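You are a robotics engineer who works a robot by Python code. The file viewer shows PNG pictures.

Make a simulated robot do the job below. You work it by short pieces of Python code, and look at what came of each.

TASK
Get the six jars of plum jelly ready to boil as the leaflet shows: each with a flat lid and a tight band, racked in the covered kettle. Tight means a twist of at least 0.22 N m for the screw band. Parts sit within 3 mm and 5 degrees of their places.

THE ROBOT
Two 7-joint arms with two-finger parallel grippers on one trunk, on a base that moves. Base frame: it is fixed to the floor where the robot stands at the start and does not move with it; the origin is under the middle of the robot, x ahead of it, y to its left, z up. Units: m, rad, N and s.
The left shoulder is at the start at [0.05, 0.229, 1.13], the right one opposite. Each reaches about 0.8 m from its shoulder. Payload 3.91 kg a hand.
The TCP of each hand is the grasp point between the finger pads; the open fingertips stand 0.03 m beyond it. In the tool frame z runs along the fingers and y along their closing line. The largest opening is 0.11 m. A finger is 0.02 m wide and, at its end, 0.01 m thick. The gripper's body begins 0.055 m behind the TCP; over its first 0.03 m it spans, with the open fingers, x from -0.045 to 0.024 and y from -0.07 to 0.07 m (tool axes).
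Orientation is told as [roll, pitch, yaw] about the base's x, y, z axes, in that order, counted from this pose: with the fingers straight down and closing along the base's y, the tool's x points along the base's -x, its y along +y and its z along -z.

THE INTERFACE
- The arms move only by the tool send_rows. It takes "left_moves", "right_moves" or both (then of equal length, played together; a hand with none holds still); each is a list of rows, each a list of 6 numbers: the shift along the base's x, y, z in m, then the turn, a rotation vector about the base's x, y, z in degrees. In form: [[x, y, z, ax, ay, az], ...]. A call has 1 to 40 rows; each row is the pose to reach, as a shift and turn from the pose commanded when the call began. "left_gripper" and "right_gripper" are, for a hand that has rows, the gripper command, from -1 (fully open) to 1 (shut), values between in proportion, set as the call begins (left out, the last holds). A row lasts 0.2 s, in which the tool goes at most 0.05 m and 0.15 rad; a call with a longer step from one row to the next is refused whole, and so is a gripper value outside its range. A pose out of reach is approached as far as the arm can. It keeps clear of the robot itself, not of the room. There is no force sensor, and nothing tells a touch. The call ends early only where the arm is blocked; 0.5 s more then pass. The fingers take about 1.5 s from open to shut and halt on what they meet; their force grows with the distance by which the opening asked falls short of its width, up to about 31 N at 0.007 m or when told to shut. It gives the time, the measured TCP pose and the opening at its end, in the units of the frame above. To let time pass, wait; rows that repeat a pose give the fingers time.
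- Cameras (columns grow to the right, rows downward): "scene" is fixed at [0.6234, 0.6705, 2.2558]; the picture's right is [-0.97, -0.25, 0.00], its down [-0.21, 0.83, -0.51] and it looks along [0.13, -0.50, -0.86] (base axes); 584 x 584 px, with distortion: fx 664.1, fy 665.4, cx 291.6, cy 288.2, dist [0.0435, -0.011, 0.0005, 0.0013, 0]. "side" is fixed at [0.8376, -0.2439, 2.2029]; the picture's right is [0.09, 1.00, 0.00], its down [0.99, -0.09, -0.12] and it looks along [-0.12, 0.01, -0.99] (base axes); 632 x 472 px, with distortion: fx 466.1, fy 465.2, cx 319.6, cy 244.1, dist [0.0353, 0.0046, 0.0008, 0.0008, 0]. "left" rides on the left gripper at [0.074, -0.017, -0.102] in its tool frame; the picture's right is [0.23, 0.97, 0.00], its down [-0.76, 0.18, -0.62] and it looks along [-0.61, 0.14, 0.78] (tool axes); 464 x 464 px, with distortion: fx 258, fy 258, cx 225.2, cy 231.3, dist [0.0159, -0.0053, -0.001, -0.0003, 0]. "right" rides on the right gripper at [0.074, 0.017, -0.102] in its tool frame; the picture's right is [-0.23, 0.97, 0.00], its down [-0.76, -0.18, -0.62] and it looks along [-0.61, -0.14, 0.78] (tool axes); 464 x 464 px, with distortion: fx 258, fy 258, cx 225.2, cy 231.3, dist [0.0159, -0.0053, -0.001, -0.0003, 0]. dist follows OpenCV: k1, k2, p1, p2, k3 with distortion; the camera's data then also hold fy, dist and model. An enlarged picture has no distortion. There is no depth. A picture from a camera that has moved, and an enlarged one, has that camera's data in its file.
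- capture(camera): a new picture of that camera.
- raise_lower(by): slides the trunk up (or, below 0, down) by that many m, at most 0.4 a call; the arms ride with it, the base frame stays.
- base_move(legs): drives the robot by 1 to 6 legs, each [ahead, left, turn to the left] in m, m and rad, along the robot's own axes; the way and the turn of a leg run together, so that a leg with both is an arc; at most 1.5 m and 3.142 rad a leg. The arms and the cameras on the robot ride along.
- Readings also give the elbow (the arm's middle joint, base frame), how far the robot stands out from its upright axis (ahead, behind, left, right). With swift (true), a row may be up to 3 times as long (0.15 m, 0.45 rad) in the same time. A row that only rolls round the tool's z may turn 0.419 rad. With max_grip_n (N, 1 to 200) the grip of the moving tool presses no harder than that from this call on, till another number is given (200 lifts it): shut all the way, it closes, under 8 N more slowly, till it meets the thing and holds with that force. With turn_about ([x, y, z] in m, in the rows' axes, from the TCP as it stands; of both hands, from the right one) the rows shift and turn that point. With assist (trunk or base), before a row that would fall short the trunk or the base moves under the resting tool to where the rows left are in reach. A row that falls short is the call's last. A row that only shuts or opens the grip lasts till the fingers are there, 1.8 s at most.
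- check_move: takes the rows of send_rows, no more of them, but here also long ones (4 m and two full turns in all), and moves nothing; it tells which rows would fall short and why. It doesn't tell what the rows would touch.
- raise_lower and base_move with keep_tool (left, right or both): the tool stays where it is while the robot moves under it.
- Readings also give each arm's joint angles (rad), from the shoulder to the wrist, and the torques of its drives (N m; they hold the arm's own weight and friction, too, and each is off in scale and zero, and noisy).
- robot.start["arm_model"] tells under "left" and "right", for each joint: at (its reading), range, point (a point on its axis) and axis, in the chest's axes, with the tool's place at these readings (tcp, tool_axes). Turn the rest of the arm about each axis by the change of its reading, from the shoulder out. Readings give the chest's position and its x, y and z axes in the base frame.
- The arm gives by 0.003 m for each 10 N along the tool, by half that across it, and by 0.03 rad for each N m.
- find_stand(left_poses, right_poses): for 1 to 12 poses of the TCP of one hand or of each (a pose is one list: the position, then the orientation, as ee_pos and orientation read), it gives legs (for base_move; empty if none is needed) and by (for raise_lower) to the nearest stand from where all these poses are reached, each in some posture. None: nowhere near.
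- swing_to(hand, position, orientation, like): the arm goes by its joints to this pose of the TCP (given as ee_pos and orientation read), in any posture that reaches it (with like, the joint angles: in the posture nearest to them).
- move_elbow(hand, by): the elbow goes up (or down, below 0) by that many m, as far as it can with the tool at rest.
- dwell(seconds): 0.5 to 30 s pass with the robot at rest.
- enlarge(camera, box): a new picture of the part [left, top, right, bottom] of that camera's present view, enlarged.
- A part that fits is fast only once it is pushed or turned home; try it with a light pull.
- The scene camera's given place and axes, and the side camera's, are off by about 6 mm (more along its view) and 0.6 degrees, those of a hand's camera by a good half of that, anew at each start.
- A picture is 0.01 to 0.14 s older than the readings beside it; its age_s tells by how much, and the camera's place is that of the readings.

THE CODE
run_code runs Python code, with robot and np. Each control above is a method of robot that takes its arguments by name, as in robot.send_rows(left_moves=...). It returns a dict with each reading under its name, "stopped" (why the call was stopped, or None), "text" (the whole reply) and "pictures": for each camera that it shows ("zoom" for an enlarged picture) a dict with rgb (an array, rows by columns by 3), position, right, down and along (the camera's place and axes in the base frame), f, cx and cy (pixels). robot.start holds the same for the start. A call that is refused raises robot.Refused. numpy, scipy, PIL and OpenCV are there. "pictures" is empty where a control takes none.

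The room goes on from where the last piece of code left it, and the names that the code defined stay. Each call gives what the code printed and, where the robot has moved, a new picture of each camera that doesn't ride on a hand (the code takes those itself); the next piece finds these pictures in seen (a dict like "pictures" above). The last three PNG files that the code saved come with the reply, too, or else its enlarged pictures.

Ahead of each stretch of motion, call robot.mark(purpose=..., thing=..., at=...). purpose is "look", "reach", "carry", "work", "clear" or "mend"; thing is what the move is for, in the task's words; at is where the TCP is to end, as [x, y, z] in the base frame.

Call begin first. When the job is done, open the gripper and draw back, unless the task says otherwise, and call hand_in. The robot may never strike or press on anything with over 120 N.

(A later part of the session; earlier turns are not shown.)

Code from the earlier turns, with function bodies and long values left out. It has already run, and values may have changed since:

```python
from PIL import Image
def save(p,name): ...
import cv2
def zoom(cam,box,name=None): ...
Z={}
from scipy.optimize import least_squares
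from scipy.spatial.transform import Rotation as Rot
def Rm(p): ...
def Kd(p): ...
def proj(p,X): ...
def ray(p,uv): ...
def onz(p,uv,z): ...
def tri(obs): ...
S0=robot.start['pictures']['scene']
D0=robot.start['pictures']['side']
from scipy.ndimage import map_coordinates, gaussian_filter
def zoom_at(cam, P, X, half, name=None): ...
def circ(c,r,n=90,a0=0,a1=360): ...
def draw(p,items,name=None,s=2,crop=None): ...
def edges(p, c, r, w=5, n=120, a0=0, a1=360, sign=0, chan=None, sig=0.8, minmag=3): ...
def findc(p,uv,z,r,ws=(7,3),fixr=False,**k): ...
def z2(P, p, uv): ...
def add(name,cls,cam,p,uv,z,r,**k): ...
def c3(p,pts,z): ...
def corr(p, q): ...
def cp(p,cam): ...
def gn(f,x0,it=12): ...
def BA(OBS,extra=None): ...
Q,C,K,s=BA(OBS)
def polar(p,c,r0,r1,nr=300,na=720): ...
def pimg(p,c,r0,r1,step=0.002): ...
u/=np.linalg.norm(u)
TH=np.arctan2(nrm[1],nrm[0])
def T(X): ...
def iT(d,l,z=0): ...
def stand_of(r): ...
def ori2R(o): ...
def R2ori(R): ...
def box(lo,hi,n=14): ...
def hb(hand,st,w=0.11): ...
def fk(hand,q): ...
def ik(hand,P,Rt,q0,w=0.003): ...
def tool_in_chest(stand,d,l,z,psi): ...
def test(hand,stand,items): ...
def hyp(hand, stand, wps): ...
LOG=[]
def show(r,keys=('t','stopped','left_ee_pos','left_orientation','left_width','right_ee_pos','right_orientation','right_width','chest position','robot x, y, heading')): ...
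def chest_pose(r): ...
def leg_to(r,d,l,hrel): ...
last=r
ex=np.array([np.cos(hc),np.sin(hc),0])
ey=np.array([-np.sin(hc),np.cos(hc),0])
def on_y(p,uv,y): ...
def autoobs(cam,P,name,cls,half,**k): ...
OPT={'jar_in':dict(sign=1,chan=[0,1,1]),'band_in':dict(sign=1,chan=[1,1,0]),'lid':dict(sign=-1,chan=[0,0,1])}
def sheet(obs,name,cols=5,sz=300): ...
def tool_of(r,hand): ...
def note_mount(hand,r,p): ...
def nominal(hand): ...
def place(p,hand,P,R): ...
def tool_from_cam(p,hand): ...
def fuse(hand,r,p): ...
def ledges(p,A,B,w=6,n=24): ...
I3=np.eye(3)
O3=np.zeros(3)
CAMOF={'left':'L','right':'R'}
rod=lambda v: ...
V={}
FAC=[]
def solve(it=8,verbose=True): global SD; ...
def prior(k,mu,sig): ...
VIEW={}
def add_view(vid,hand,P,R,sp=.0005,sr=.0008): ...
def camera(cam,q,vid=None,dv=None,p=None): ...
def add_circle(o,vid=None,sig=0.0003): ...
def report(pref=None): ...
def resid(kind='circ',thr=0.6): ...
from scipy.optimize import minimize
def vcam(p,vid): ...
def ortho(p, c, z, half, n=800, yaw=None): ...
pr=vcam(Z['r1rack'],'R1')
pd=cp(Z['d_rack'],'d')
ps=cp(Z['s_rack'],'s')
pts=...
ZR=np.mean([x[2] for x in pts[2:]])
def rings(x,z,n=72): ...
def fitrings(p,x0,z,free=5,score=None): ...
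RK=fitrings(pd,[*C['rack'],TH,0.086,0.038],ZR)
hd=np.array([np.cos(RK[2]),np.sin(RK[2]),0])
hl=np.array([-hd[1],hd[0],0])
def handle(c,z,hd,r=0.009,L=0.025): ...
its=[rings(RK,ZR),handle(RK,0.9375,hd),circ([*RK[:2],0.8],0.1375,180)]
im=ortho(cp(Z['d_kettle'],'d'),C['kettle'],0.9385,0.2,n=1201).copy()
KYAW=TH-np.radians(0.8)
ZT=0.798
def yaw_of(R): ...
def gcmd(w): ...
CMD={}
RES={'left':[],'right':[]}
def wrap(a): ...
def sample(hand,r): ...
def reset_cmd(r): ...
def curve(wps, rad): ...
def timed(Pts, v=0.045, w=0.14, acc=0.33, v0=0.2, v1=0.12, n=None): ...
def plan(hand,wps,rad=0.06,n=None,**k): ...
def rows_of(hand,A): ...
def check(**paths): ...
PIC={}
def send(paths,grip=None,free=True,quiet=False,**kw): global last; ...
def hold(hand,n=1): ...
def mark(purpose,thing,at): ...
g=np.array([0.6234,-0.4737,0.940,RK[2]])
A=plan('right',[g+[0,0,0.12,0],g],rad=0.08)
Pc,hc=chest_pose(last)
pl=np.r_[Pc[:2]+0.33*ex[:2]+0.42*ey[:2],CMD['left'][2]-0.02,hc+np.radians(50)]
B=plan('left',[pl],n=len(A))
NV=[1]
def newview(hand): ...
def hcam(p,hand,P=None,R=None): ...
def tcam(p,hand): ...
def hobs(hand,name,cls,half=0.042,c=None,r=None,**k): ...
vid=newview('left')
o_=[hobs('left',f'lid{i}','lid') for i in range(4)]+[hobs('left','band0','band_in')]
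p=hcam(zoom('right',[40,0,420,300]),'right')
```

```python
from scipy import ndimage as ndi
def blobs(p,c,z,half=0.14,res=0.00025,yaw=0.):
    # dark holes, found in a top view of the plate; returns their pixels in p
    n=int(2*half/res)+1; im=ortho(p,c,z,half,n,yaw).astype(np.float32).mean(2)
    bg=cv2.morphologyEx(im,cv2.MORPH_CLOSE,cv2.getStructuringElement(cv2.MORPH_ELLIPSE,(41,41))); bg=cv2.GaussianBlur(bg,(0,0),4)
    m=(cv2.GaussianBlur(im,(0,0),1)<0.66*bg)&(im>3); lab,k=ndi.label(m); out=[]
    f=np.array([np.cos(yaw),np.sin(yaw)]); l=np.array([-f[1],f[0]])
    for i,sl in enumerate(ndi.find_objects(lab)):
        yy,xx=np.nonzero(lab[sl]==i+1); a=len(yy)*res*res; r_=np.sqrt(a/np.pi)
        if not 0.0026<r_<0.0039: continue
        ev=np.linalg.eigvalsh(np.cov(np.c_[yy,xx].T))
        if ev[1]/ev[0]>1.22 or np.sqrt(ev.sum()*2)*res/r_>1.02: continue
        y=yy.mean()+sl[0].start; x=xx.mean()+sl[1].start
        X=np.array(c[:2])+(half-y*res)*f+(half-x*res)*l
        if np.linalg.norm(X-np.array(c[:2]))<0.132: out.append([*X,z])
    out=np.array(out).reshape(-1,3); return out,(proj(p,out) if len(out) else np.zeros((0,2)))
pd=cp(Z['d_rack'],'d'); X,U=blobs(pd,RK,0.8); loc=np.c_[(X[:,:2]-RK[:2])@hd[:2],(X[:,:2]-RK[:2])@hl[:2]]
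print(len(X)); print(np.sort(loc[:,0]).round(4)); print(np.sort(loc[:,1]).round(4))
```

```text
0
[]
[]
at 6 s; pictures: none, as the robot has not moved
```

```python
def blobs(p,c,z,half=0.14,res=0.00025,yaw=0.,rr=(0.0031,0.0046),dbg=False):
    n=int(2*half/res)+1; im=ortho(p,c,z,half,n,yaw).astype(np.float32).mean(2)
    bg=cv2.morphologyEx(im,cv2.MORPH_CLOSE,cv2.getStructuringElement(cv2.MORPH_ELLIPSE,(45,45))); bg=cv2.GaussianBlur(bg,(0,0),4)
    m=(cv2.GaussianBlur(im,(0,0),1)<0.66*bg)&(im>3); lab,k=ndi.label(m); out=[]
    f=np.array([np.cos(yaw),np.sin(yaw)]); l=np.array([-f[1],f[0]])
    for i,sl in enumerate(ndi.find_objects(lab)):
        yy,xx=np.nonzero(lab[sl]==i+1); a=len(yy)*res*res; r_=np.sqrt(a/np.pi)
        if r_<0.0015: continue
        ev=np.linalg.eigvalsh(np.cov(np.c_[yy,xx].T))
        if dbg and i%6==0: print(round(r_,4),round(ev[1]/ev[0],2),round(np.sqrt(ev.sum()*2)*res/r_,3))
        if not rr[0]<r_<rr[1] or ev[1]/ev[0]>1.22 or np.sqrt(ev.sum()*2)*res/r_>1.02: continue
        y=yy.mean()+sl[0].start; x=xx.mean()+sl[1].start
        X=np.array(c[:2])+(half-y*res)*f+(half-x*res)*l
        if np.linalg.norm(X-np.array(c[:2]))<0.132: out.append([*X,z])
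    out=np.array(out).reshape(-1,3); return out,(proj(p,out) if len(out) else np.zeros((0,2)))
X,U=blobs(pd,RK,0.8,dbg=True); loc=np.c_[(X[:,:2]-RK[:2])@hd[:2],(X[:,:2]-RK[:2])@hl[:2]]
print(len(X)); print(np.sort(loc[:,0]).round(4)); print(np.sort(loc[:,1]).round(4))
```

```text
0.0209 1.2 9.21
0.0041 1.08 1.001
0.0032 2.54 1.074
0.004 1.0 1.001
0.0018 9.73 1.399
0.0017 82.96 2.327
0.0023 6.25 1.285
0.0033 56.69 2.479
0.0041 1.11 1.001
0.0041 1.01 1.001
0.0036 69.88 4.242
0.004 1.1 1.003
0.0035 2.3 1.061
0.0031 105.24 3.555
0.0041 1.02 1.001
0.0041 1.03 1.001
0.0032 2.58 1.089
0.0042 1.0 1.001
0.0125 5.98 1.988
0.0031 6.69 1.431
0.0042 1.03 1.001
0.0031 3.26 1.124
0.004 1.11 1.002
0.0041 1.02 1.001
0.0042 1.02 1.001
0.0063 10.96 4.844
0.0041 1.01 1.001
74
[-0.118  -0.1179 -0.0986 -0.0985 -0.0985 -0.0985 -0.0984 -0.079  -0.079  -0.079  -0.0789 -0.0789 -0.0789 -0.0789 -0.0596 -0.0595 -0.0595 -0.0595
 -0.0595 -0.0594 -0.0594 -0.0593 -0.0206 -0.0206 -0.0205 -0.0205 -0.0205 -0.0205 -0.0204 -0.0203 -0.0203 -0.0011 -0.001  -0.001  -0.001  -0.0009
 -0.0008 -0.0008 -0.0007  0.0185  0.0185  0.0185  0.0185  0.0185  0.0186  0.0187  0.0187  0.0188  0.0379  0.0381  0.0575  0.0575  0.0575  0.0575
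  0.0576  0.0577  0.0577  0.0577  0.077   0.077   0.0771  0.0771  0.0771  0.0772  0.0772  0.0965  0.0966  0.0966  0.0966  0.0966  0.0967  0.1161
  0.1161  0.1161]
[-0.1167 -0.1167 -0.1167 -0.0972 -0.0972 -0.0971 -0.0971 -0.097  -0.0778 -0.0776 -0.0776 -0.0776 -0.0776 -0.0776 -0.0776 -0.0582 -0.0582 -0.0582
 -0.058  -0.058  -0.058  -0.0387 -0.0387 -0.0387 -0.0385 -0.0385 -0.0385 -0.0192 -0.0191 -0.019  -0.0189  0.0003  0.0004  0.0004  0.0004  0.0006
  0.0006  0.0198  0.0198  0.0199  0.0199  0.02    0.02    0.02    0.02    0.0201  0.0201  0.0394  0.0394  0.0394  0.0395  0.0395  0.0395  0.0396
  0.0396  0.0589  0.0589  0.0589  0.0589  0.059   0.059   0.0591  0.0591  0.0591  0.0784  0.0785  0.0785  0.0785  0.098   0.098   0.098   0.0981
  0.0981  0.0981]
at 6 s; pictures: none, as the robot has not moved
```

```python
V['grid']=np.array([0.0195]); prior('grid',[0.0195],[0.0002])
def add_grid(name,cam,p,pc,vid=None,sig=0.0004):
    x=V[('rk',name)]; X,U=blobs(pc,x,x[2]); c_,s_=np.cos(x[3]),np.sin(x[3]); d=X[:,:2]-x[:2]
    loc=np.c_[d@[c_,s_],d@[-s_,c_]]/0.0195; ij=np.round(loc); ok=np.abs(loc-ij).max(1)<0.25; ij=ij[ok]; U=U[ok]
    if len(ij)<3: print('few holes'); return
    print(name,cam,len(ij),'offset mm',(loc[ok]-ij).mean(0)*19.5)
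    M0=Rm(p); v=ray(p,U)@M0.T; pos=p['position']
    def fn(q,x,g,dv=None):
        oo,M=(pos+M0.T@q[:3],rod(q[3:]).T@M0) if vid is None else camera(cam,q,vid,dv)
        w=v@M; Y=oo[:2]+w[:,:2]*((x[2]-oo[2])/w[:,2])[:,None]; c_,s_=np.cos(x[3]),np.sin(x[3])
        return ((Y-x[:2]-g[0]*ij@np.array([[c_,s_],[-s_,c_]]))/sig).ravel()
    FAC.append((('grid',name,cam,vid),[cam,('rk',name),'grid']+([('view',vid)] if vid else []),fn))
V[('rk','table')]=np.array([*C['rack'],0.8,RK[2]])
add_grid('table','d',Z['d_rack'],cp(Z['d_rack'],'d')); add_grid('table','s',Z['s_rack'],cp(Z['s_rack'],'s')); add_grid('table','R',Z['r1rack'],vcam(Z['r1rack'],'R1'),'R1')
vid=newview('right'); p=zoom('right',[40,0,420,300]); add_grid('table','R',p,hcam(p,'right'),vid)
solve(); report(['L','R','rk','grid',('view',vid),('xy','rack'),('xy','kettle'),'zr']); resid('grid',0.1)
```

```text
table d 74 offset mm [0.3067 0.1156]
table s 79 offset mm [ 1.5256 -1.33  ]
table R 66 offset mm [ 1.03   -0.1157]
table R 63 offset mm [1.8299 0.7937]
cost 133.7 iters 3
L [-0.0011  0.0014  0.0003  0.0004 -0.     -0.0035] sd [0.1501 0.2433 0.5643 0.7861 0.8494 0.6222]
R [-0.0019 -0.0026  0.007  -0.0052  0.0002  0.0025] sd [0.1451 0.2476 0.5497 0.9527 0.8393 0.6328]
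('zr', 'lid') [0.8232 0.033 ] sd [0.7381 0.0346]
('zr', 'jar_in') [0.8965 0.0283] sd [0.6884 0.0298]
('zr', 'band_in') [0.8142 0.0288] sd [0.7405 0.0323]
('xy', 'kettle') [ 0.9616 -0.3493] sd [0.5767 0.4044]
('zr', 'kettle') [0.9679 0.1456] sd [0.7442 0.1672]
('xy', 'rack') [ 0.6228 -0.4731] sd [0.4821 0.5823]
('zr', 'rack') [0.7999 0.1373] sd [1.0393 0.2187]
('zr', 'cover') [0.8099 0.1487] sd [1.0584 0.2321]
grid [0.0195] sd [0.0199]
('rk', 'table') [ 0.6237 -0.4727  0.8029 -0.3952] sd [0.4164 0.3998 0.7422 0.685 ]
('view', 'R3') [-0.0003 -0.      0.0001 -0.0001 -0.     -0.    ] sd [0.3247 0.3454 0.3131 0.74   0.7523 0.6213]
('grid', 'table', 's', None) 0.12
('grid', 'table', 'R', 'R1') 0.13
('grid', 'table', 'R', 'R3') 0.19
at 6 s; pictures: 096_zoom.png
```

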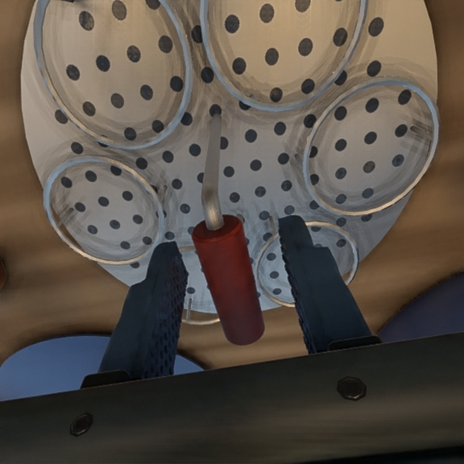

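```python
mark('reach','rack',CMD['right'])
r=send({'right':hold('right')},grip={'right':1},free=False)
Pc,hc=chest_pose(last); dB=iT(-0.165,0.62)-np.r_[Pc[:2],0]
tgt=np.r_[C['kettle']-dB[:2],1.138,KYAW]
g=CMD['right'].copy(); dirn=np.r_[(tgt-g)[:2]/np.linalg.norm((tgt-g)[:2]),0,0]
A=plan('right',[g+[0,0,0.13,0],g+[0,0,0.198,0]+0.035*dirn,tgt],rad=[0.04,0.025],v=0.035,acc=0.25,v0=0.1); print(len(A),check(right=A))
if 0.012<r['right_width']<0.022:
    mark('carry','rack',np.r_[C['kettle'],0.945])
    r=send({'right':A},free=False)
    save(PIC['right'][2],'z1.png')
```

```text
t=7.2 right n=1 cmd [ 0.6234 -0.4737  0.94  ] -22.7 err mm/mrad [ 0.2  1.  -0.2  3.8] tilt [ 0.8 -2.8] w 0.0174 q [1.342, 1.391, -1.548, 2.215, -1.73, 1.431, -2.023] tq [7.03, 2.88, 3.92, 0.91, 0.09, 0.04, 0.0] chest z 1.1907
17 every row is in reach
t=11.7 right n=17 cmd [ 0.8577 -0.3382  1.138 ] -23.5 err mm/mrad [ 0.5  2.3 -0.4  2.7] tilt [ 1.7 -3.2] w 0.0174 q [1.789, 0.454, -1.475, 1.183, -1.461, 1.819, -2.089] tq [16.34, 0.58, 4.7, -0.23, 0.09, -0.07, 0.06] chest z 1.1885
at 12 s; pictures: scene, side, z1.png
```

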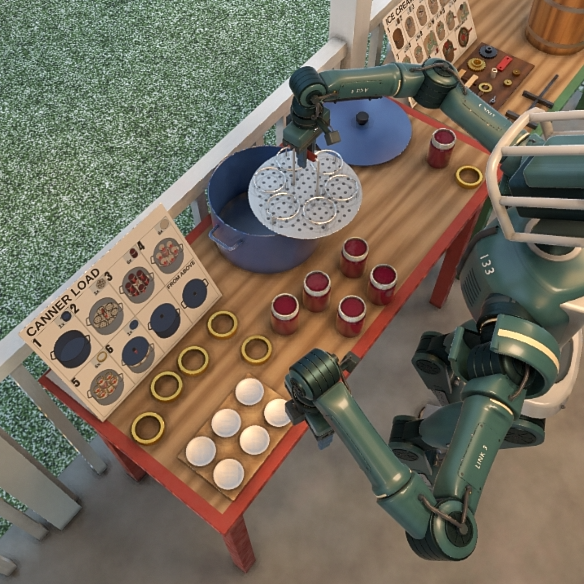

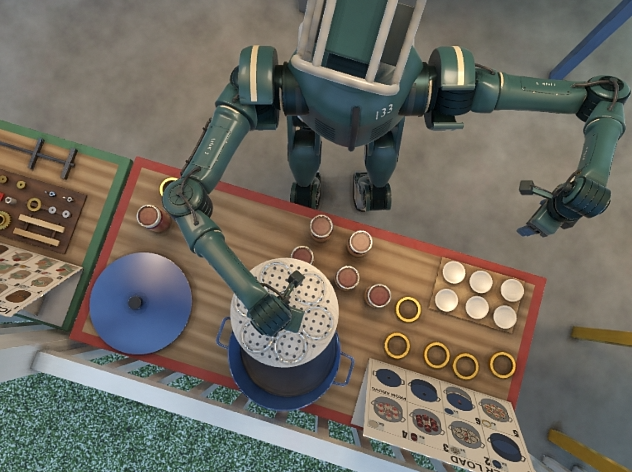

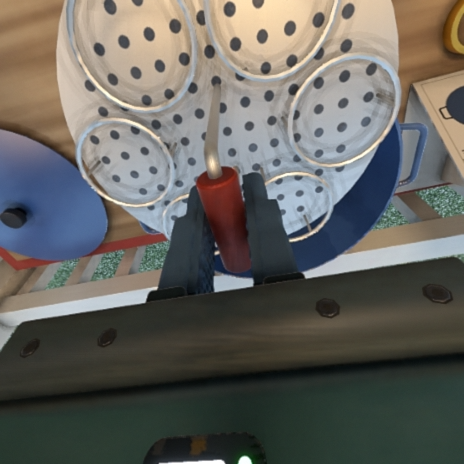

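```python
mark('carry','rack',np.r_[C['kettle'],1.138])
leg=leg_to(last,-0.165,0.62,17); print(leg)
r=robot.base_move(legs=[leg]); last=r; show(r); P,h=chest_pose(r); print(T(P),np.degrees(h-TH))
reset_cmd(r); print(CMD)
for hand in ('left','right'): PIC[hand]=sample(hand,r)
def rackpose(p,pc,x0):
    # 6-dof pose of the rack's plate from its holes, seen by camera pc
    X,U=blobs(pc,x0,x0[2]); c_,s_=np.cos(x0[3]),np.sin(x0[3]); d=X[:,:2]-x0[:2]
    loc=np.c_[d@[c_,s_],d@[-s_,c_]]/0.0195; ph=np.angle(np.exp(2j*np.pi*loc).mean(0))/2/np.pi; ij=np.round(loc-ph); ok=np.abs(loc-ph-ij).max(1)<0.3
    G=np.c_[ij[ok]*V['grid'][0],np.zeros(ok.sum())]; U=U[ok]
    f=lambda q:(proj(pc,q[:3]+G@Rot.from_euler('zyx',[q[5],q[4],q[3]]).as_matrix().T)-U).ravel()
    s_=least_squares(f,np.r_[x0[:3],0,0,x0[3]],x_scale=.001,loss='soft_l1',f_scale=.3); return s_.x,len(U),np.std(s_.fun)
x0=np.r_[CMD['right'][:2],CMD['right'][2]-0.137,KYAW]
p=zoom('right',[40,0,420,300]); x,n,e=rackpose(p,hcam(p,'right'),x0); print('hand',x,n,e,'rel TCP',x[:3]-PIC['right'][0])
p=zoom_at('side',D0,x0[:3],0.16,'z1.png'); x,n,e=rackpose(p,cp(p,'d'),x0); print('side',x,n,e)
p=zoom_at('scene',S0,x0[:3],0.17,'z2.png'); x,n,e=rackpose(p,cp(p,'s'),x0); print('scene',x,n,e)
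print('kettle',C['kettle'],KYAW)
```

```text
[0.10601166602521894, 0.00041357511579548584, 0.007864947218977764]
{'t': 16.9, 'stopped': "stopped in leg 1: the robot was blocked (the scanner: something stands in the base's way); the commanded pose is now the measured one", 'left_ee_pos': [0.7902, 0.2625, 1.1481], 'left_orientation': [-0.003, -0.001, 0.768], 'left_width': 0.0759, 'right_ee_pos': [0.9551, -0.3426, 1.1387], 'right_orientation': [0.003, -0.005, -0.403], 'right_width': 0.0174, 'chest position': [0.4179, -0.1238, 1.1875], 'robot x, y, heading': [0.4166, -0.1263, -0.101]}
[-0.1746  0.617 ] 16.935341848156078
{'left': array([0.7899, 0.2615, 1.1474, 0.7682]), 'right': array([ 0.9552, -0.3421,  1.1389, -0.4028])}
hand [ 0.956  -0.342   1.0019  0.0033 -0.003  -0.4034] 61 0.11436664714366698 rel TCP [ 0.0008  0.     -0.137 ]
side [ 0.9543 -0.3429  1.0015  0.0012  0.0026 -0.4048] 43 0.0676594300920262
scene [ 0.9543 -0.3424  1.002   0.0028 -0.0017 -0.4043] 69 0.04605606067859302
kettle [ 0.9616 -0.3493] -0.41061175982248177
at 17 s; pictures: scene, side, z1.png, z2.png
```

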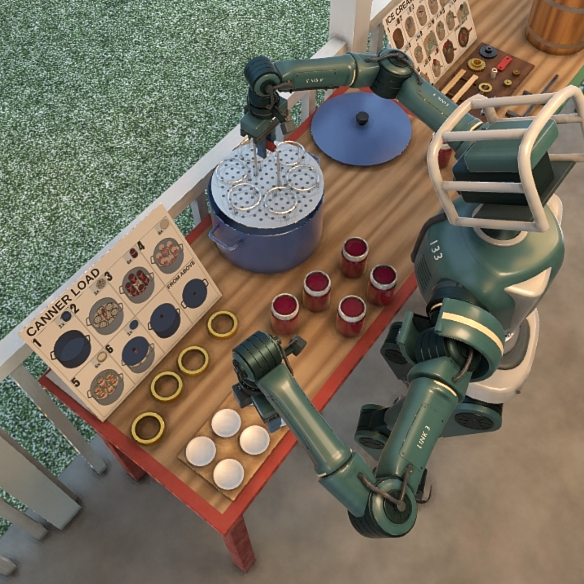

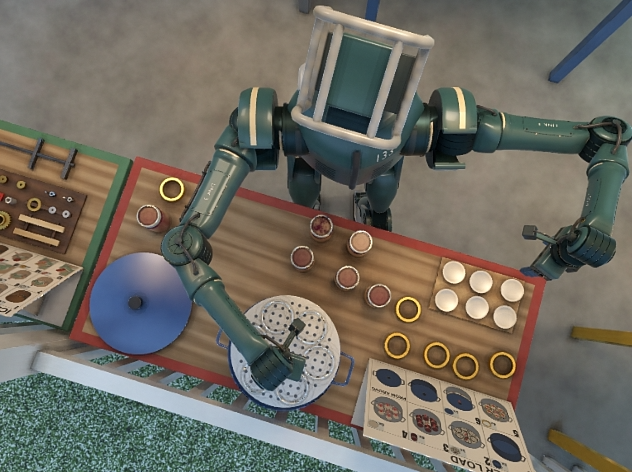

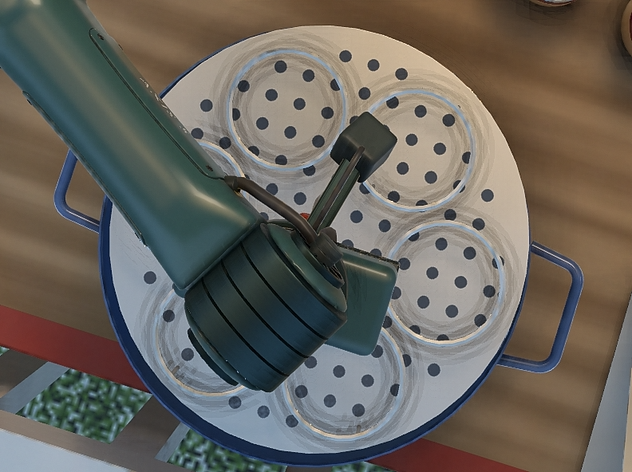

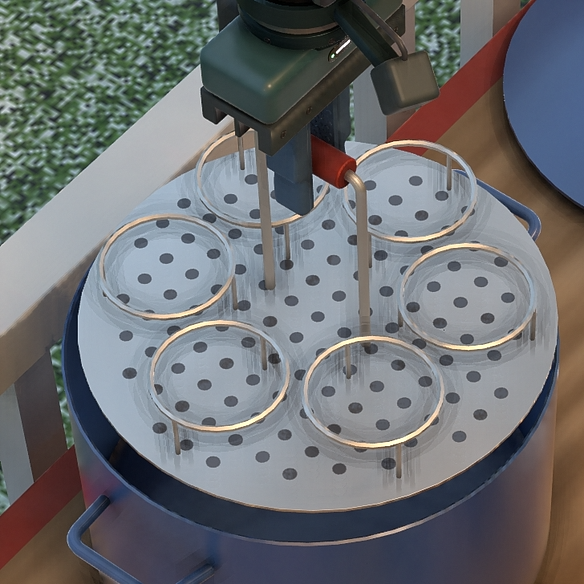

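```python
TILT={'right':np.array([0.0025,-0.004,0]),'left':np.array([-0.0035,0.0,0])}   # tilt now in the commanded pose, to be taken out on the next move
def rows_of(hand,A):
    out=[]
    for i,a in enumerate(A):
        f=min(1,(i+1)/min(len(A),3)); dy=a[3]-CMD[hand][3]
        Rr=Rot.from_rotvec(TILT[hand]*(1-f))*Rot.from_rotvec([0,0,dy])*Rot.from_rotvec(-TILT[hand]); rv=Rr.as_rotvec()
        if not TILT[hand].any(): rv=np.array([0,0,dy])
        elif abs(dy)>np.pi-.05:
            an=np.linalg.norm(rv); ax=rv/an; rv=ax*(an+2*np.pi*np.round((dy*ax[2]-an)/2/np.pi))
        out.append([*map(float,a[:3]-CMD[hand][:3]),*map(float,np.degrees(rv))])
    return out
def send(paths,grip=None,free=True,quiet=False,**kw):
    global last
    n=max(len(A) for A in paths.values()); paths={h:np.vstack([A]+[A[-1:]]*(n-len(A))) for h,A in paths.items()}
    for i in range(0,n,40):
        k=dict(kw)
        for h,A in paths.items():
            k[h+'_moves']=rows_of(h,A[i:i+40])
            if grip and h in grip and i==0: k[h+'_gripper']=grip[h]
        r=robot.send_rows(**k); last=r
        if r['stopped']: print('STOPPED',r['text']); raise RuntimeError('stopped')
        for h,A in paths.items(): CMD[h]=A[i:i+40][-1].copy(); TILT[h]=np.zeros(3)
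    for h in paths:
        P,R,p=sample(h,r); PIC[h]=(P,R,p); o=R2ori(R); e=np.r_[P-CMD[h][:3],wrap(o[2]-CMD[h][3])]
        tl=Rot.from_matrix(R@ori2R([0,0,o[2]]).T).as_rotvec()[:2]
        if free: RES[h].append(e)
        LOG.append((r['t'],h,CMD[h].copy(),P,np.r_[tl,o[2]],r[h+'_width'],r[h+'_joint angles'],r[h+'_joint torques'],free))
        if not quiet: print(f"t={r['t']} {h} n={n} cmd",CMD[h][:3],round(np.degrees(CMD[h][3]),1),'err mm/mrad',np.round(e*1000,1),'tilt',np.round(tl*1000,1),'w',r[h+'_width'],'q',r[h+'_joint angles'],'tq',r[h+'_joint torques'],'chest z',r['chest position'][2])
    return r
for h in TILT:
    P,R,p=PIC[h]; print(h,Rot.from_matrix(R@ori2R([0,0,yaw_of(R)]).T).as_rotvec())
TILT={'right':np.array([0.001,-0.0045,0]),'left':np.array([-0.002,-0.002,0])}
g=CMD['right']+[0.0073+0.0006,-0.0067+0.0002,0,-0.006]
a=g.copy(); a[2]=1.118; b=g.copy(); b[2]=0.953
A=plan('right',[a,b],rad=0.008,v=0.03,acc=0.15,v0=0.1,v1=0.1); print(np.round(A[:6]-g,4),check(right=A))
mark('carry','rack',b)
r=send({'right':A})
def rack_views():
    x0=np.r_[CMD['right'][:2],CMD['right'][2]-0.137,KYAW]
    p=zoom('right',[40,0,420,300]); x,n,e=rackpose(p,hcam(p,'right'),x0); print('hand',x,n,e,'rel TCP',x[:3]-PIC['right'][0])
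    p=zoom_at('side',D0,x0[:3],0.17,'z1.png'); x,n,e=rackpose(p,cp(p,'d'),x0); print('side',x,n,e)
    p=zoom_at('scene',S0,x0[:3]+[0,0,.08],0.17,'z2.png'); x,n,e=rackpose(p,cp(p,'s'),x0); print('scene',x,n,e)
    print('kettle',C['kettle'],KYAW)
rack_views()
```

```text
right [ 0.001  -0.0052  0.    ]
left [-0.0018 -0.0026 -0.    ]
[[-0.0062  0.0051 -0.0044  0.0047]
 [-0.0032  0.0027 -0.0123  0.0025]
 [-0.0002  0.0002 -0.0246  0.0002]
 [ 0.      0.     -0.0415  0.    ]
 [ 0.      0.     -0.0625  0.    ]
 [ 0.      0.     -0.0857  0.    ]] every row is in reach
t=20.0 right n=14 cmd [ 0.9631 -0.3486  0.953 ] -23.4 err mm/mrad [-1.2 -0.2 -1.2  0.6] tilt [-0.9  0.7] w 0.0174 q [1.485, 0.49, -1.578, 1.234, -1.627, 1.503, -2.087] tq [17.16, -0.07, 5.06, 0.4, 0.08, 0.02, -0.02] chest z 1.1875
hand [ 0.9619 -0.349   0.8148  0.0014  0.0028 -0.4087] 57 0.11603397009195938 rel TCP [ 0.     -0.0003 -0.137 ]
side [ 0.9617 -0.3492  0.8149 -0.0013  0.0067 -0.4106] 41 0.05600296297007295
scene [ 0.9617 -0.3488  0.8157  0.0022  0.0024 -0.41  ] 28 0.06105012097444797
kettle [ 0.9616 -0.3493] -0.41061175982248177
at 20 s; pictures: scene, side, z1.png, z2.png
```

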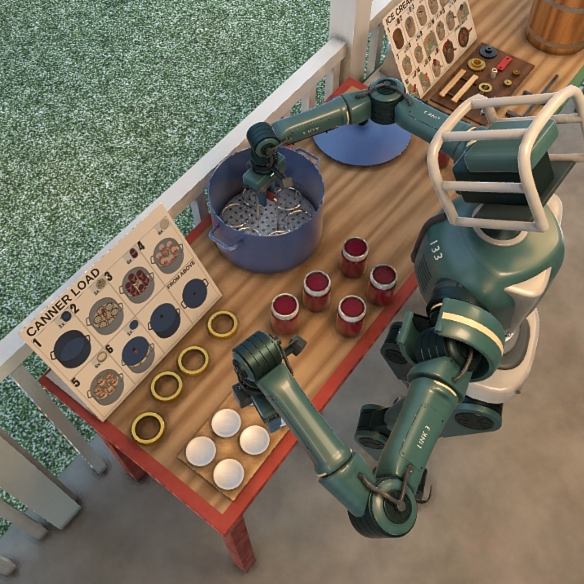

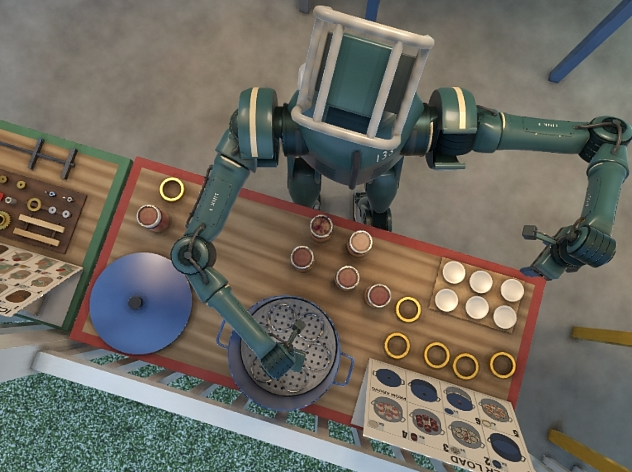

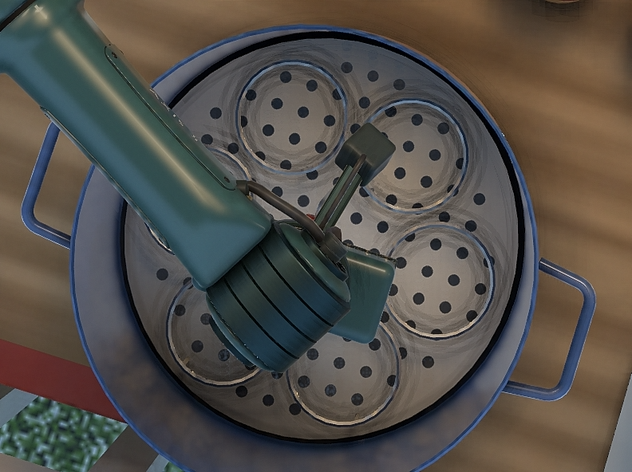

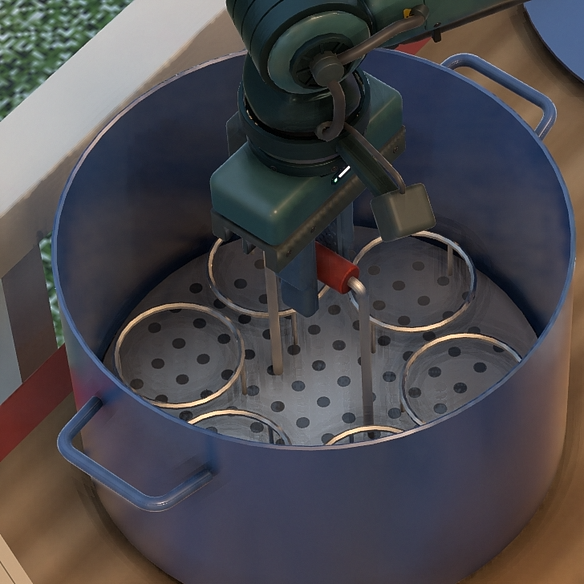

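```python
b=CMD['right']+[0,-0.0001,-0.0105,0]
mark('carry','rack',b)
r=send({'right':plan('right',[b],v=0.006)},free=False)
rack_views()
```

```text
t=21.2 right n=5 cmd [ 0.9631 -0.3487  0.9425] -23.4 err mm/mrad [-0.7 -0.2  1.4  1. ] tilt [-1.7 -1.3] w 0.0174 q [1.471, 0.489, -1.583, 1.23, -1.637, 1.487, -2.089] tq [15.48, -0.02, 4.56, 0.16, 0.09, 0.06, -0.01] chest z 1.1875
hand [ 0.9628 -0.3493  0.8069  0.0003  0.     -0.4083] 55 0.11634145666166532 rel TCP [ 0.0004 -0.0004 -0.137 ]
side [ 0.9619 -0.35    0.8068 -0.0021  0.0042 -0.41  ] 40 0.07368678189322021
scene [ 0.962  -0.3495  0.8075  0.0009 -0.0007 -0.4092] 28 0.06535777817813997
kettle [ 0.9616 -0.3493] -0.41061175982248177
at 21 s; pictures: scene, side, z1.png, z2.png
```

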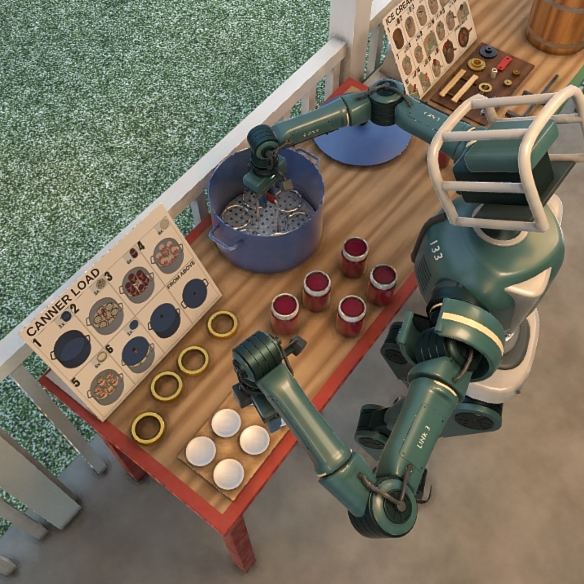

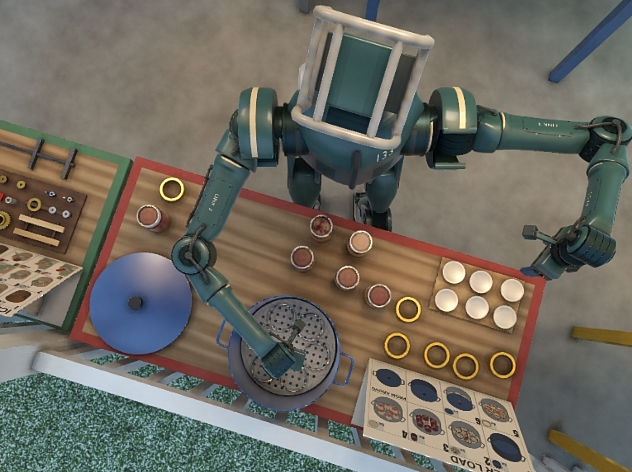

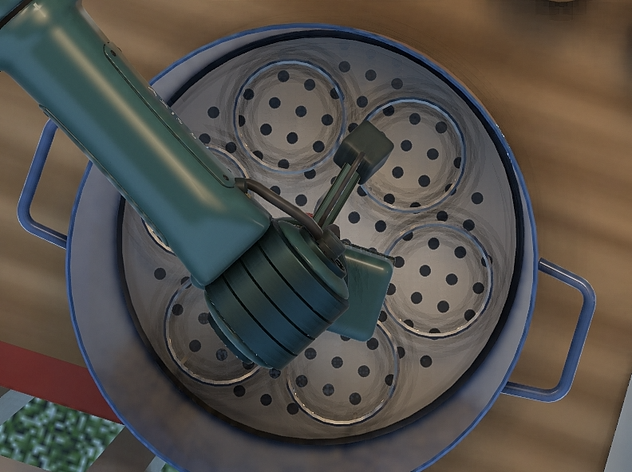

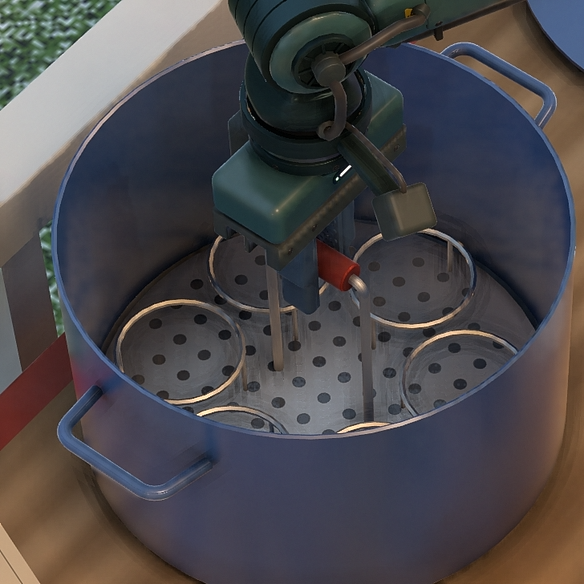

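```python
W={'jars':{f'jar{i}':np.r_[C[f'jar{i}'],ZT] for i in range(6)},'lids':{f'lid{i}':np.r_[C[f'lid{i}'],0.8232] for i in range(6)},'bands':{f'band{i}':np.r_[C[f'band{i}'],ZT] for i in range(6)},'banded':set()}
JH=0.0985
RKK=np.array([0.962,-0.3497,0.807,-0.4098])
def slot(a): return RKK[:2]+0.0861*np.array([np.cos(RKK[3]+np.radians(a)),np.sin(RKK[3]+np.radians(a))])
def sd_cyl(X,c,r,z0,z1):
    a=np.linalg.norm(X[:,:2]-c[:2],axis=1)-r; b=np.maximum(z0-X[:,2],X[:,2]-z1); return np.where((a>0)&(b>0),np.hypot(a,b),np.maximum(a,b))
def sd_seg(X,A,B,r):
    A=np.array(A);B=np.array(B); t=np.clip((X-A)@(B-A)/((B-A)@(B-A)),0,1); return np.linalg.norm(X-A-t[:,None]*(B-A),axis=1)-r
Sc=cp(S0,'s');Dc=cp(D0,'d')
Pa=tri([(Sc,(161,203)),(Dc,(362,433))])[0]; Pb=tri([(Sc,(223,297)),(Dc,(369,359))])[0]
def obstacles(X,skip=()):
    o={'table':X[:,2]-ZT}
    kc=C['kettle']; a=np.abs(np.linalg.norm(X[:,:2]-kc,axis=1)-0.1441)-0.0015; b=X[:,2]-0.968; o['kettle']=np.where(b>0,np.hypot(np.maximum(a,0),b),a)
    f=np.array([np.cos(KYAW),np.sin(KYAW),0]); l=np.array([-f[1],f[0],0]); k3=np.r_[kc,0.94]
    o['kettle handle']=np.minimum(*[sd_seg(X,k3+s_*0.172*l-0.035*f,k3+s_*0.172*l+0.035*f,0.014) for s_ in(-1,1)])
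    r3=np.r_[RKK[:2],0.9395]
    o['rack handle']=np.minimum.reduce([sd_seg(X,r3-0.022*f,r3+0.022*f,0.009)]+[sd_seg(X,r3+s_*0.036*f,r3+s_*0.036*f-[0,0,0.13],0.003) for s_ in(-1,1)])
    for n,c in W['jars'].items():
        o[n]=np.minimum(sd_cyl(X,c,0.034,c[2],c[2]+0.078),sd_cyl(X,c,0.0328,c[2],c[2]+JH+0.002))
        if n in W['banded']: o[n]=np.minimum(o[n],sd_cyl(X,c,0.0362,c[2]+JH-0.013,c[2]+JH+0.005))
    for n,c in W['lids'].items(): o[n]=sd_cyl(X,c,0.033,ZT,c[2])
    for n,c in W['bands'].items(): o[n]=sd_cyl(X,c,0.0362,ZT,ZT+0.0165)
    o['cover']=np.minimum(sd_cyl(X,C['cover'],0.149,ZT,0.825),sd_cyl(X,C['cover'],0.02,ZT,0.86))
    upv=(Pa-Pb)/np.linalg.norm(Pa-Pb); d=X-Pb; aa=np.clip(d@u,0,0.47); bb=np.clip(d@upv,0,0.31); o['leaflet']=np.linalg.norm(d-aa[:,None]*u-bb[:,None]*upv,axis=1)-0.003
    return {k:v for k,v in o.items() if k not in skip}
def handpts(hand,w):
    P=[]
    for s_ in (-1,1):
        for lo,hi in [([-.01,w/2,.008],[.01,w/2+.01,.03]),([-.01,w/2,-.045],[.01,w/2+.017,.008]),([-.013,w/2,-.06],[.013,w/2+.016,-.045])]: P.append(box(lo,hi,7)*[1,s_,1])
    P.append(box([-.024,-.056,-.11],[.024,.056,-.055],12)); P.append(box([-.045,-.02,-.12],[-.024,.02,-.07],5))
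    sy=-1 if hand=='left' else 1; P.append(box([.06,sy*.02-.02,-.135],[.105,sy*.02+.02,-.092],5))
    return np.vstack(P)
def cylpts(r,z0,z1,n=36,m=6): return np.vstack([circ([0,0,z],r,n) for z in np.linspace(z0,z1,m)])
def clearance(hand,A,w,held=None,skip=(),thr=0.02):
    A=np.vstack([CMD[hand],A]); A=np.vstack([A[:-1]+(A[1:]-A[:-1])*t for t in (0,.25,.5,.75)]+[A[-1:]]); best={}
    for nm,pts in [('hand',handpts(hand,w))]+([('held',held)] if held is not None else []):
        for a in A:
            X=a[:3]+pts@ori2R([0,0,a[3]]).T
            for k,v in obstacles(X,skip).items():
                m=v.min()
                if m<best.get((nm,k),(thr,))[0]: best[(nm,k)]=(round(float(m),4),round(float(a[2]),3))
    return best
def Y(psi): return TH+np.radians(psi)
BIAS={'right':np.zeros(3),'left':np.zeros(3)}   # true TCP minus commanded
BIAS['right']=np.array([-0.0008,-0.0002,0.0])
def at(hand,xy,z,psi): return np.r_[np.r_[xy[:2],z]-BIAS[hand],Y(psi)]
# reach test for the slots
for a,psi in [(330,-30),(30,0),(90,-70),(270,-70),(150,-30),(210,-10)]:
    s0=CMD['right'].copy(); s0[2]=1.105
    A=plan('right',[s0,at('right',slot(a),1.105,psi),at('right',slot(a),0.92,psi)],rad=0.02); print(a,check(right=A))
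for j,psi in [('jar4',-30),('jar1',-50),('jar3',-70),('jar2',-30),('jar5',-30),('jar0',-50)]:
    s0=CMD['right'].copy(); s0[2]=1.03
    A=plan('right',[s0,at('right',C[j],1.03,psi),at('right',C[j],0.9125,psi),at('right',C[j],1.03,psi),at('right',(C[j]*.75+C['kettle']*.25),1.105,psi)],rad=0.02); print(j,check(right=A))
```

```text
330 every row is in reach
30 every row is in reach
90 every row is in reach
270 every row is in reach
150 every row is in reach
210 every row is in reach
jar4 every row is in reach
jar1 every row is in reach
jar3 every row is in reach
jar2 every row is in reach
jar5 every row is in reach
jar0 every row is in reach
at 21 s; pictures: scene, side
```

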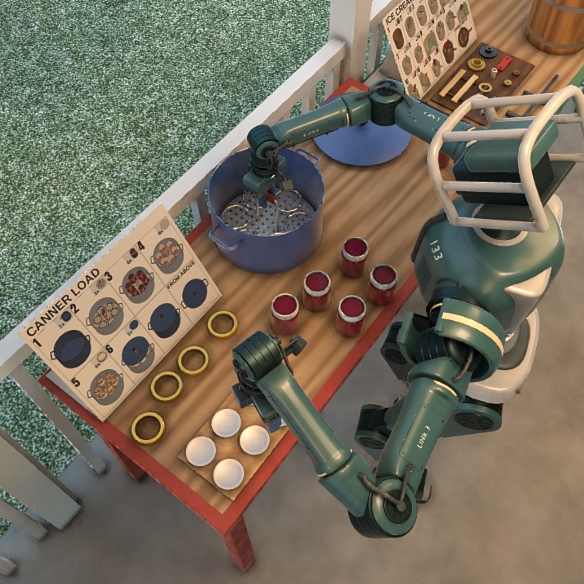

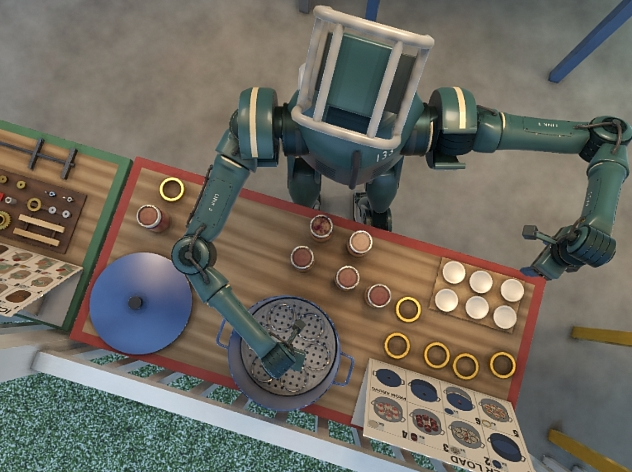

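```python
ZJ=0.8965+0.016
def reach_jar(hand,j,psi,zup=1.035,wopen=0.080,go=True):
    s0=CMD[hand].copy(); s0[2]=zup; g=at(hand,C[j],ZJ,psi); a=g.copy(); a[2]=zup
    A=plan(hand,[s0,a,g],rad=[0.04,0.06],v0=0.12); cl=clearance(hand,A,wopen); ck=check(**{hand:A}); print(len(A),cl,ck)
    assert 'every row' in ck
    return A,g
A,g=reach_jar('right','jar4',-30)
mark('clear','rack',CMD['right']+[0,0,0.09,0])
r=send({'right':hold('right')},grip={'right':gcmd(0.04)},free=False)
mark('reach','jar',g)
r=send({'right':A},grip={'right':gcmd(0.08)})
def jar_in_hand(hand,zg=0.016,draw_to=None):
    # rim circle in the tool frame (z along the fingers)
    p=zoom(hand,[125,100,325,300] if hand=='right' else [125,100,325,300]); pc=tcam(p,hand)
    return p,pc
def fit3(pc,E,c0,r,tilt=True):
    v=ray(pc,E); o=pc['position']
    def f(q):
        n=np.array([q[3],q[4],1.]) if tilt else np.array([0,0,1.]); n=n/np.linalg.norm(n); X=o+v*(((q[:3]-o)@n)/(v@n))[:,None]; return np.r_[np.linalg.norm(X-q[:3],axis=1)-r,q[3:]*1e-4]
    s_=least_squares(f,np.r_[c0,0,0],loss='cauchy',f_scale=.0001,x_scale=[.001]*3+[.01]*2); return s_.x,np.median(np.abs(s_.fun))
def inhand(hand,cls,z0,box_=(115,95,335,315),arcs=None,ws=(16,6,3),name=None,xy0=(0,0),**k):
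    p=zoom(hand,list(box_)); pc=tcam(p,hand); c=np.array([*xy0,z0]); r=K[cls][1]; kk=dict(OPT[cls]); kk.update(k)
    for w in ws:
        E=np.vstack([edges(pc,c,r,w=w,n=int((a1-a0)/2),a0=a0,a1=a1,**kk) for a0,a1 in (arcs or [(-58,58),(122,238)])])
        x,e=fit3(pc,E,c,r,tilt=False); c=x[:3]
    xt,et=fit3(pc,E,c,r); print(cls,'in hand: level fit mm',np.round(c*1000,2),round(e*1000,3),'| free fit',np.round(xt*1000,2),round(et*1000,3),len(E))
    if name:
        q=dict(pc); im=pc['rgb'].copy()
        for e_ in E: cv2.circle(im,(int(round(e_[0])),int(round(e_[1]))),1,(255,255,0),-1)
        q['rgb']=im; draw(q,[circ(c,r)],name)
    return xt,c,p,E
xt,c,p,E=inhand('right','jar_in',0.016,name='z1.png')
```

```text
13 {('hand', 'jar4'): (0.0064, 0.922)} every row is in reach
t=22.6 right n=1 cmd [ 0.9631 -0.3487  0.9425] -23.4 err mm/mrad [ 0.2  0.  -0.3  0.6] tilt [-1.9 -1. ] w 0.0402 q [1.47, 0.487, -1.583, 1.227, -1.637, 1.485, -2.091] tq [15.18, 0.15, 4.08, 0.28, 0.09, 0.03, -0.02] chest z 1.1875
t=25.7 right n=13 cmd [ 0.7149 -0.2819  0.9125] -52.7 err mm/mrad [-0.9 -0.  -1.7  1.2] tilt [-0.9  1.7] w 0.0804 q [1.388, 0.745, -1.716, 2.271, -1.848, 1.456, -0.771] tq [9.71, 0.74, 3.75, 1.15, 0.0, -0.07, 0.07] chest z 1.1871
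jar_in in hand: level fit mm [-0.21  0.2  14.75] 0.034 | free fit [-0.14  0.22 14.62  2.65 -0.43] 0.032 116
at 26 s; pictures: scene, side, z1.png
```

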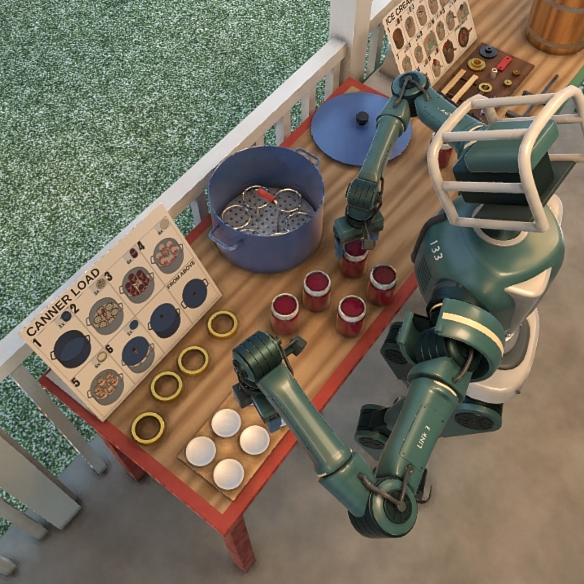

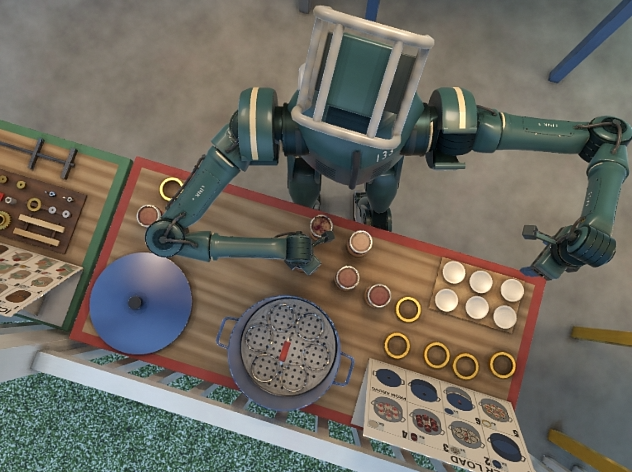

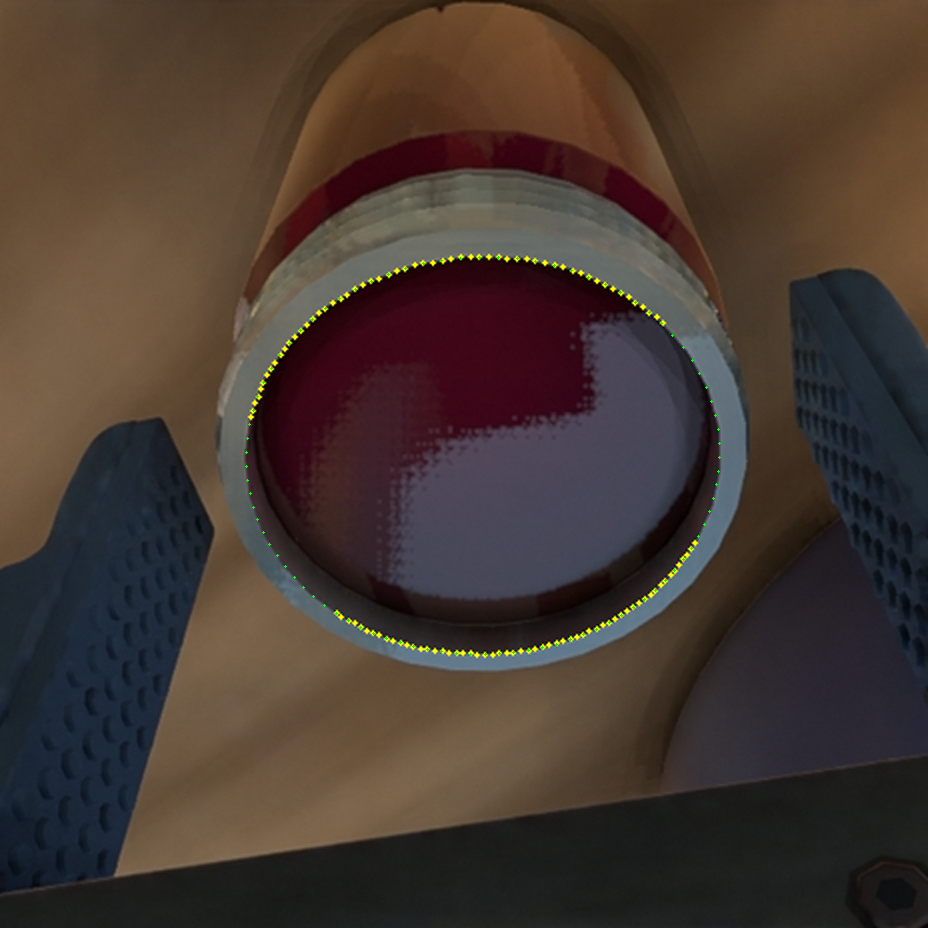

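```python
def add_inhand(hand,name,cls,p,E,vid=None):
    vid=vid or newview(hand); add_circle((name,cls,CAMOF[hand],p,E,None,None) if False else (name,cls,CAMOF[hand],p,E,np.r_[C[name],K[cls][0]],K[cls][1]),vid,sig=0.0002); return vid
vid=add_inhand('right','jar4','jar_in',p,E)
V[('rk','kettle')]=RKK.copy()
p=zoom_at('side',D0,RKK[:3],0.17,'z2.png'); add_grid('kettle','d',p,cp(p,'d'))
o=findc(cp(p,'d'),np.r_[C['kettle'],K['kettle'][0]],K['kettle'][0],K['kettle'][1],ws=(2.5,2)); print('kettle',o[0],o[1],o[3])
p=zoom_at('scene',S0,RKK[:3]+[0,0,.05],0.15); add_grid('kettle','s',p,cp(p,'s'))
solve(); report(['R','rk',('view',vid),('xy','kettle')]); RKK=V[('rk','kettle')].copy()
BIAS['right']=np.array([-0.0008,-0.0001,-0.0010])
def carry_jar(hand,j,a,psi,c,go=True):
    # c: rim centre in the tool frame
    held=cylpts(0.034,c[2]+0.02,c[2]+JH)
    g=CMD[hand].copy(); off=ori2R([0,0,Y(psi)])@np.r_[c[:2],0]
    zt=0.968+0.022+JH+c[2]; e=at(hand,slot(a)-off[:2],0.8365+0.012+JH+c[2],psi); top=e.copy(); top[2]=zt
    d=(top-g)[:2]; L=np.linalg.norm(d); d/=L
    # how far along the way the jar is still 2.5 cm clear of the kettle
    ss=np.arange(0,L,0.002); ok=ss[np.linalg.norm(g[:2]+ss[:,None]*d-C['kettle'],axis=1)<0.146+0.034+0.03]; s1=ok[0]
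    w1=g+[0,0,0.05,0]; w2=np.r_[g[:2]+d*s1*0.6,zt,g[3]+(top[3]-g[3])*0.35]
    A=plan(hand,[w1,w2,top,e],rad=[0.04,0.06,0.035],v=0.042,acc=0.25,v0=0.1,v1=0.1)
    print(len(A),clearance(hand,A,0.064,held,skip=(j,)),check(**{hand:A})); return A,e
mark('reach','jar',CMD['right'])
r=send({'right':hold('right')},grip={'right':1},free=False)
xt,c,p,E=inhand('right','jar_in',0.015,name='z1.png',ws=(8,3))
A,e=carry_jar('right','jar4',330,-30,c)
```

```text
kettle d 72 offset mm [ 0.1633 -0.3294]
kettle [ 0.9618 -0.3493  0.9679] 0.14573662764117556 (np.float64(1.0), np.float64(0.0001279931897094442))
kettle s 29 offset mm [ 0.1782 -0.0942]
cost 138.9 iters 2
R [-0.0019 -0.0026  0.0071 -0.0051  0.0001  0.0025] sd [0.1426 0.245  0.5145 0.9287 0.8211 0.6282]
('xy', 'kettle') [ 0.9617 -0.3493] sd [0.5004 0.3859]
('rk', 'table') [ 0.6237 -0.4727  0.8027 -0.3951] sd [0.3542 0.3745 0.6768 0.6742]
('view', 'R4') [-0.     -0.0001  0.0003 -0.     -0.0001 -0.    ] sd [0.2785 0.2918 0.2885 0.7935 0.7949 0.8   ]
('rk', 'kettle') [ 0.9622 -0.3501  0.8066 -0.4095] sd [0.4943 0.3552 0.7063 0.7919]
t=26.8 right n=1 cmd [ 0.7149 -0.2819  0.9125] -52.7 err mm/mrad [-0.8  0.2 -1.8  1.1] tilt [-1.   1.7] w 0.0637 q [1.388, 0.744, -1.714, 2.271, -1.848, 1.456, -0.771] tq [9.97, 1.27, 3.71, 1.3, 0.07, -0.02, 0.0] chest z 1.1871
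jar_in in hand: level fit mm [-0.45 -0.19 14.72] 0.035 | free fit [-0.37 -0.16 14.58  2.78 -0.98] 0.032 116
19 {('held', 'table'): (0.0013, 0.912)} every row is in reach
at 27 s; pictures: scene, side, z2.png, z1.png
```

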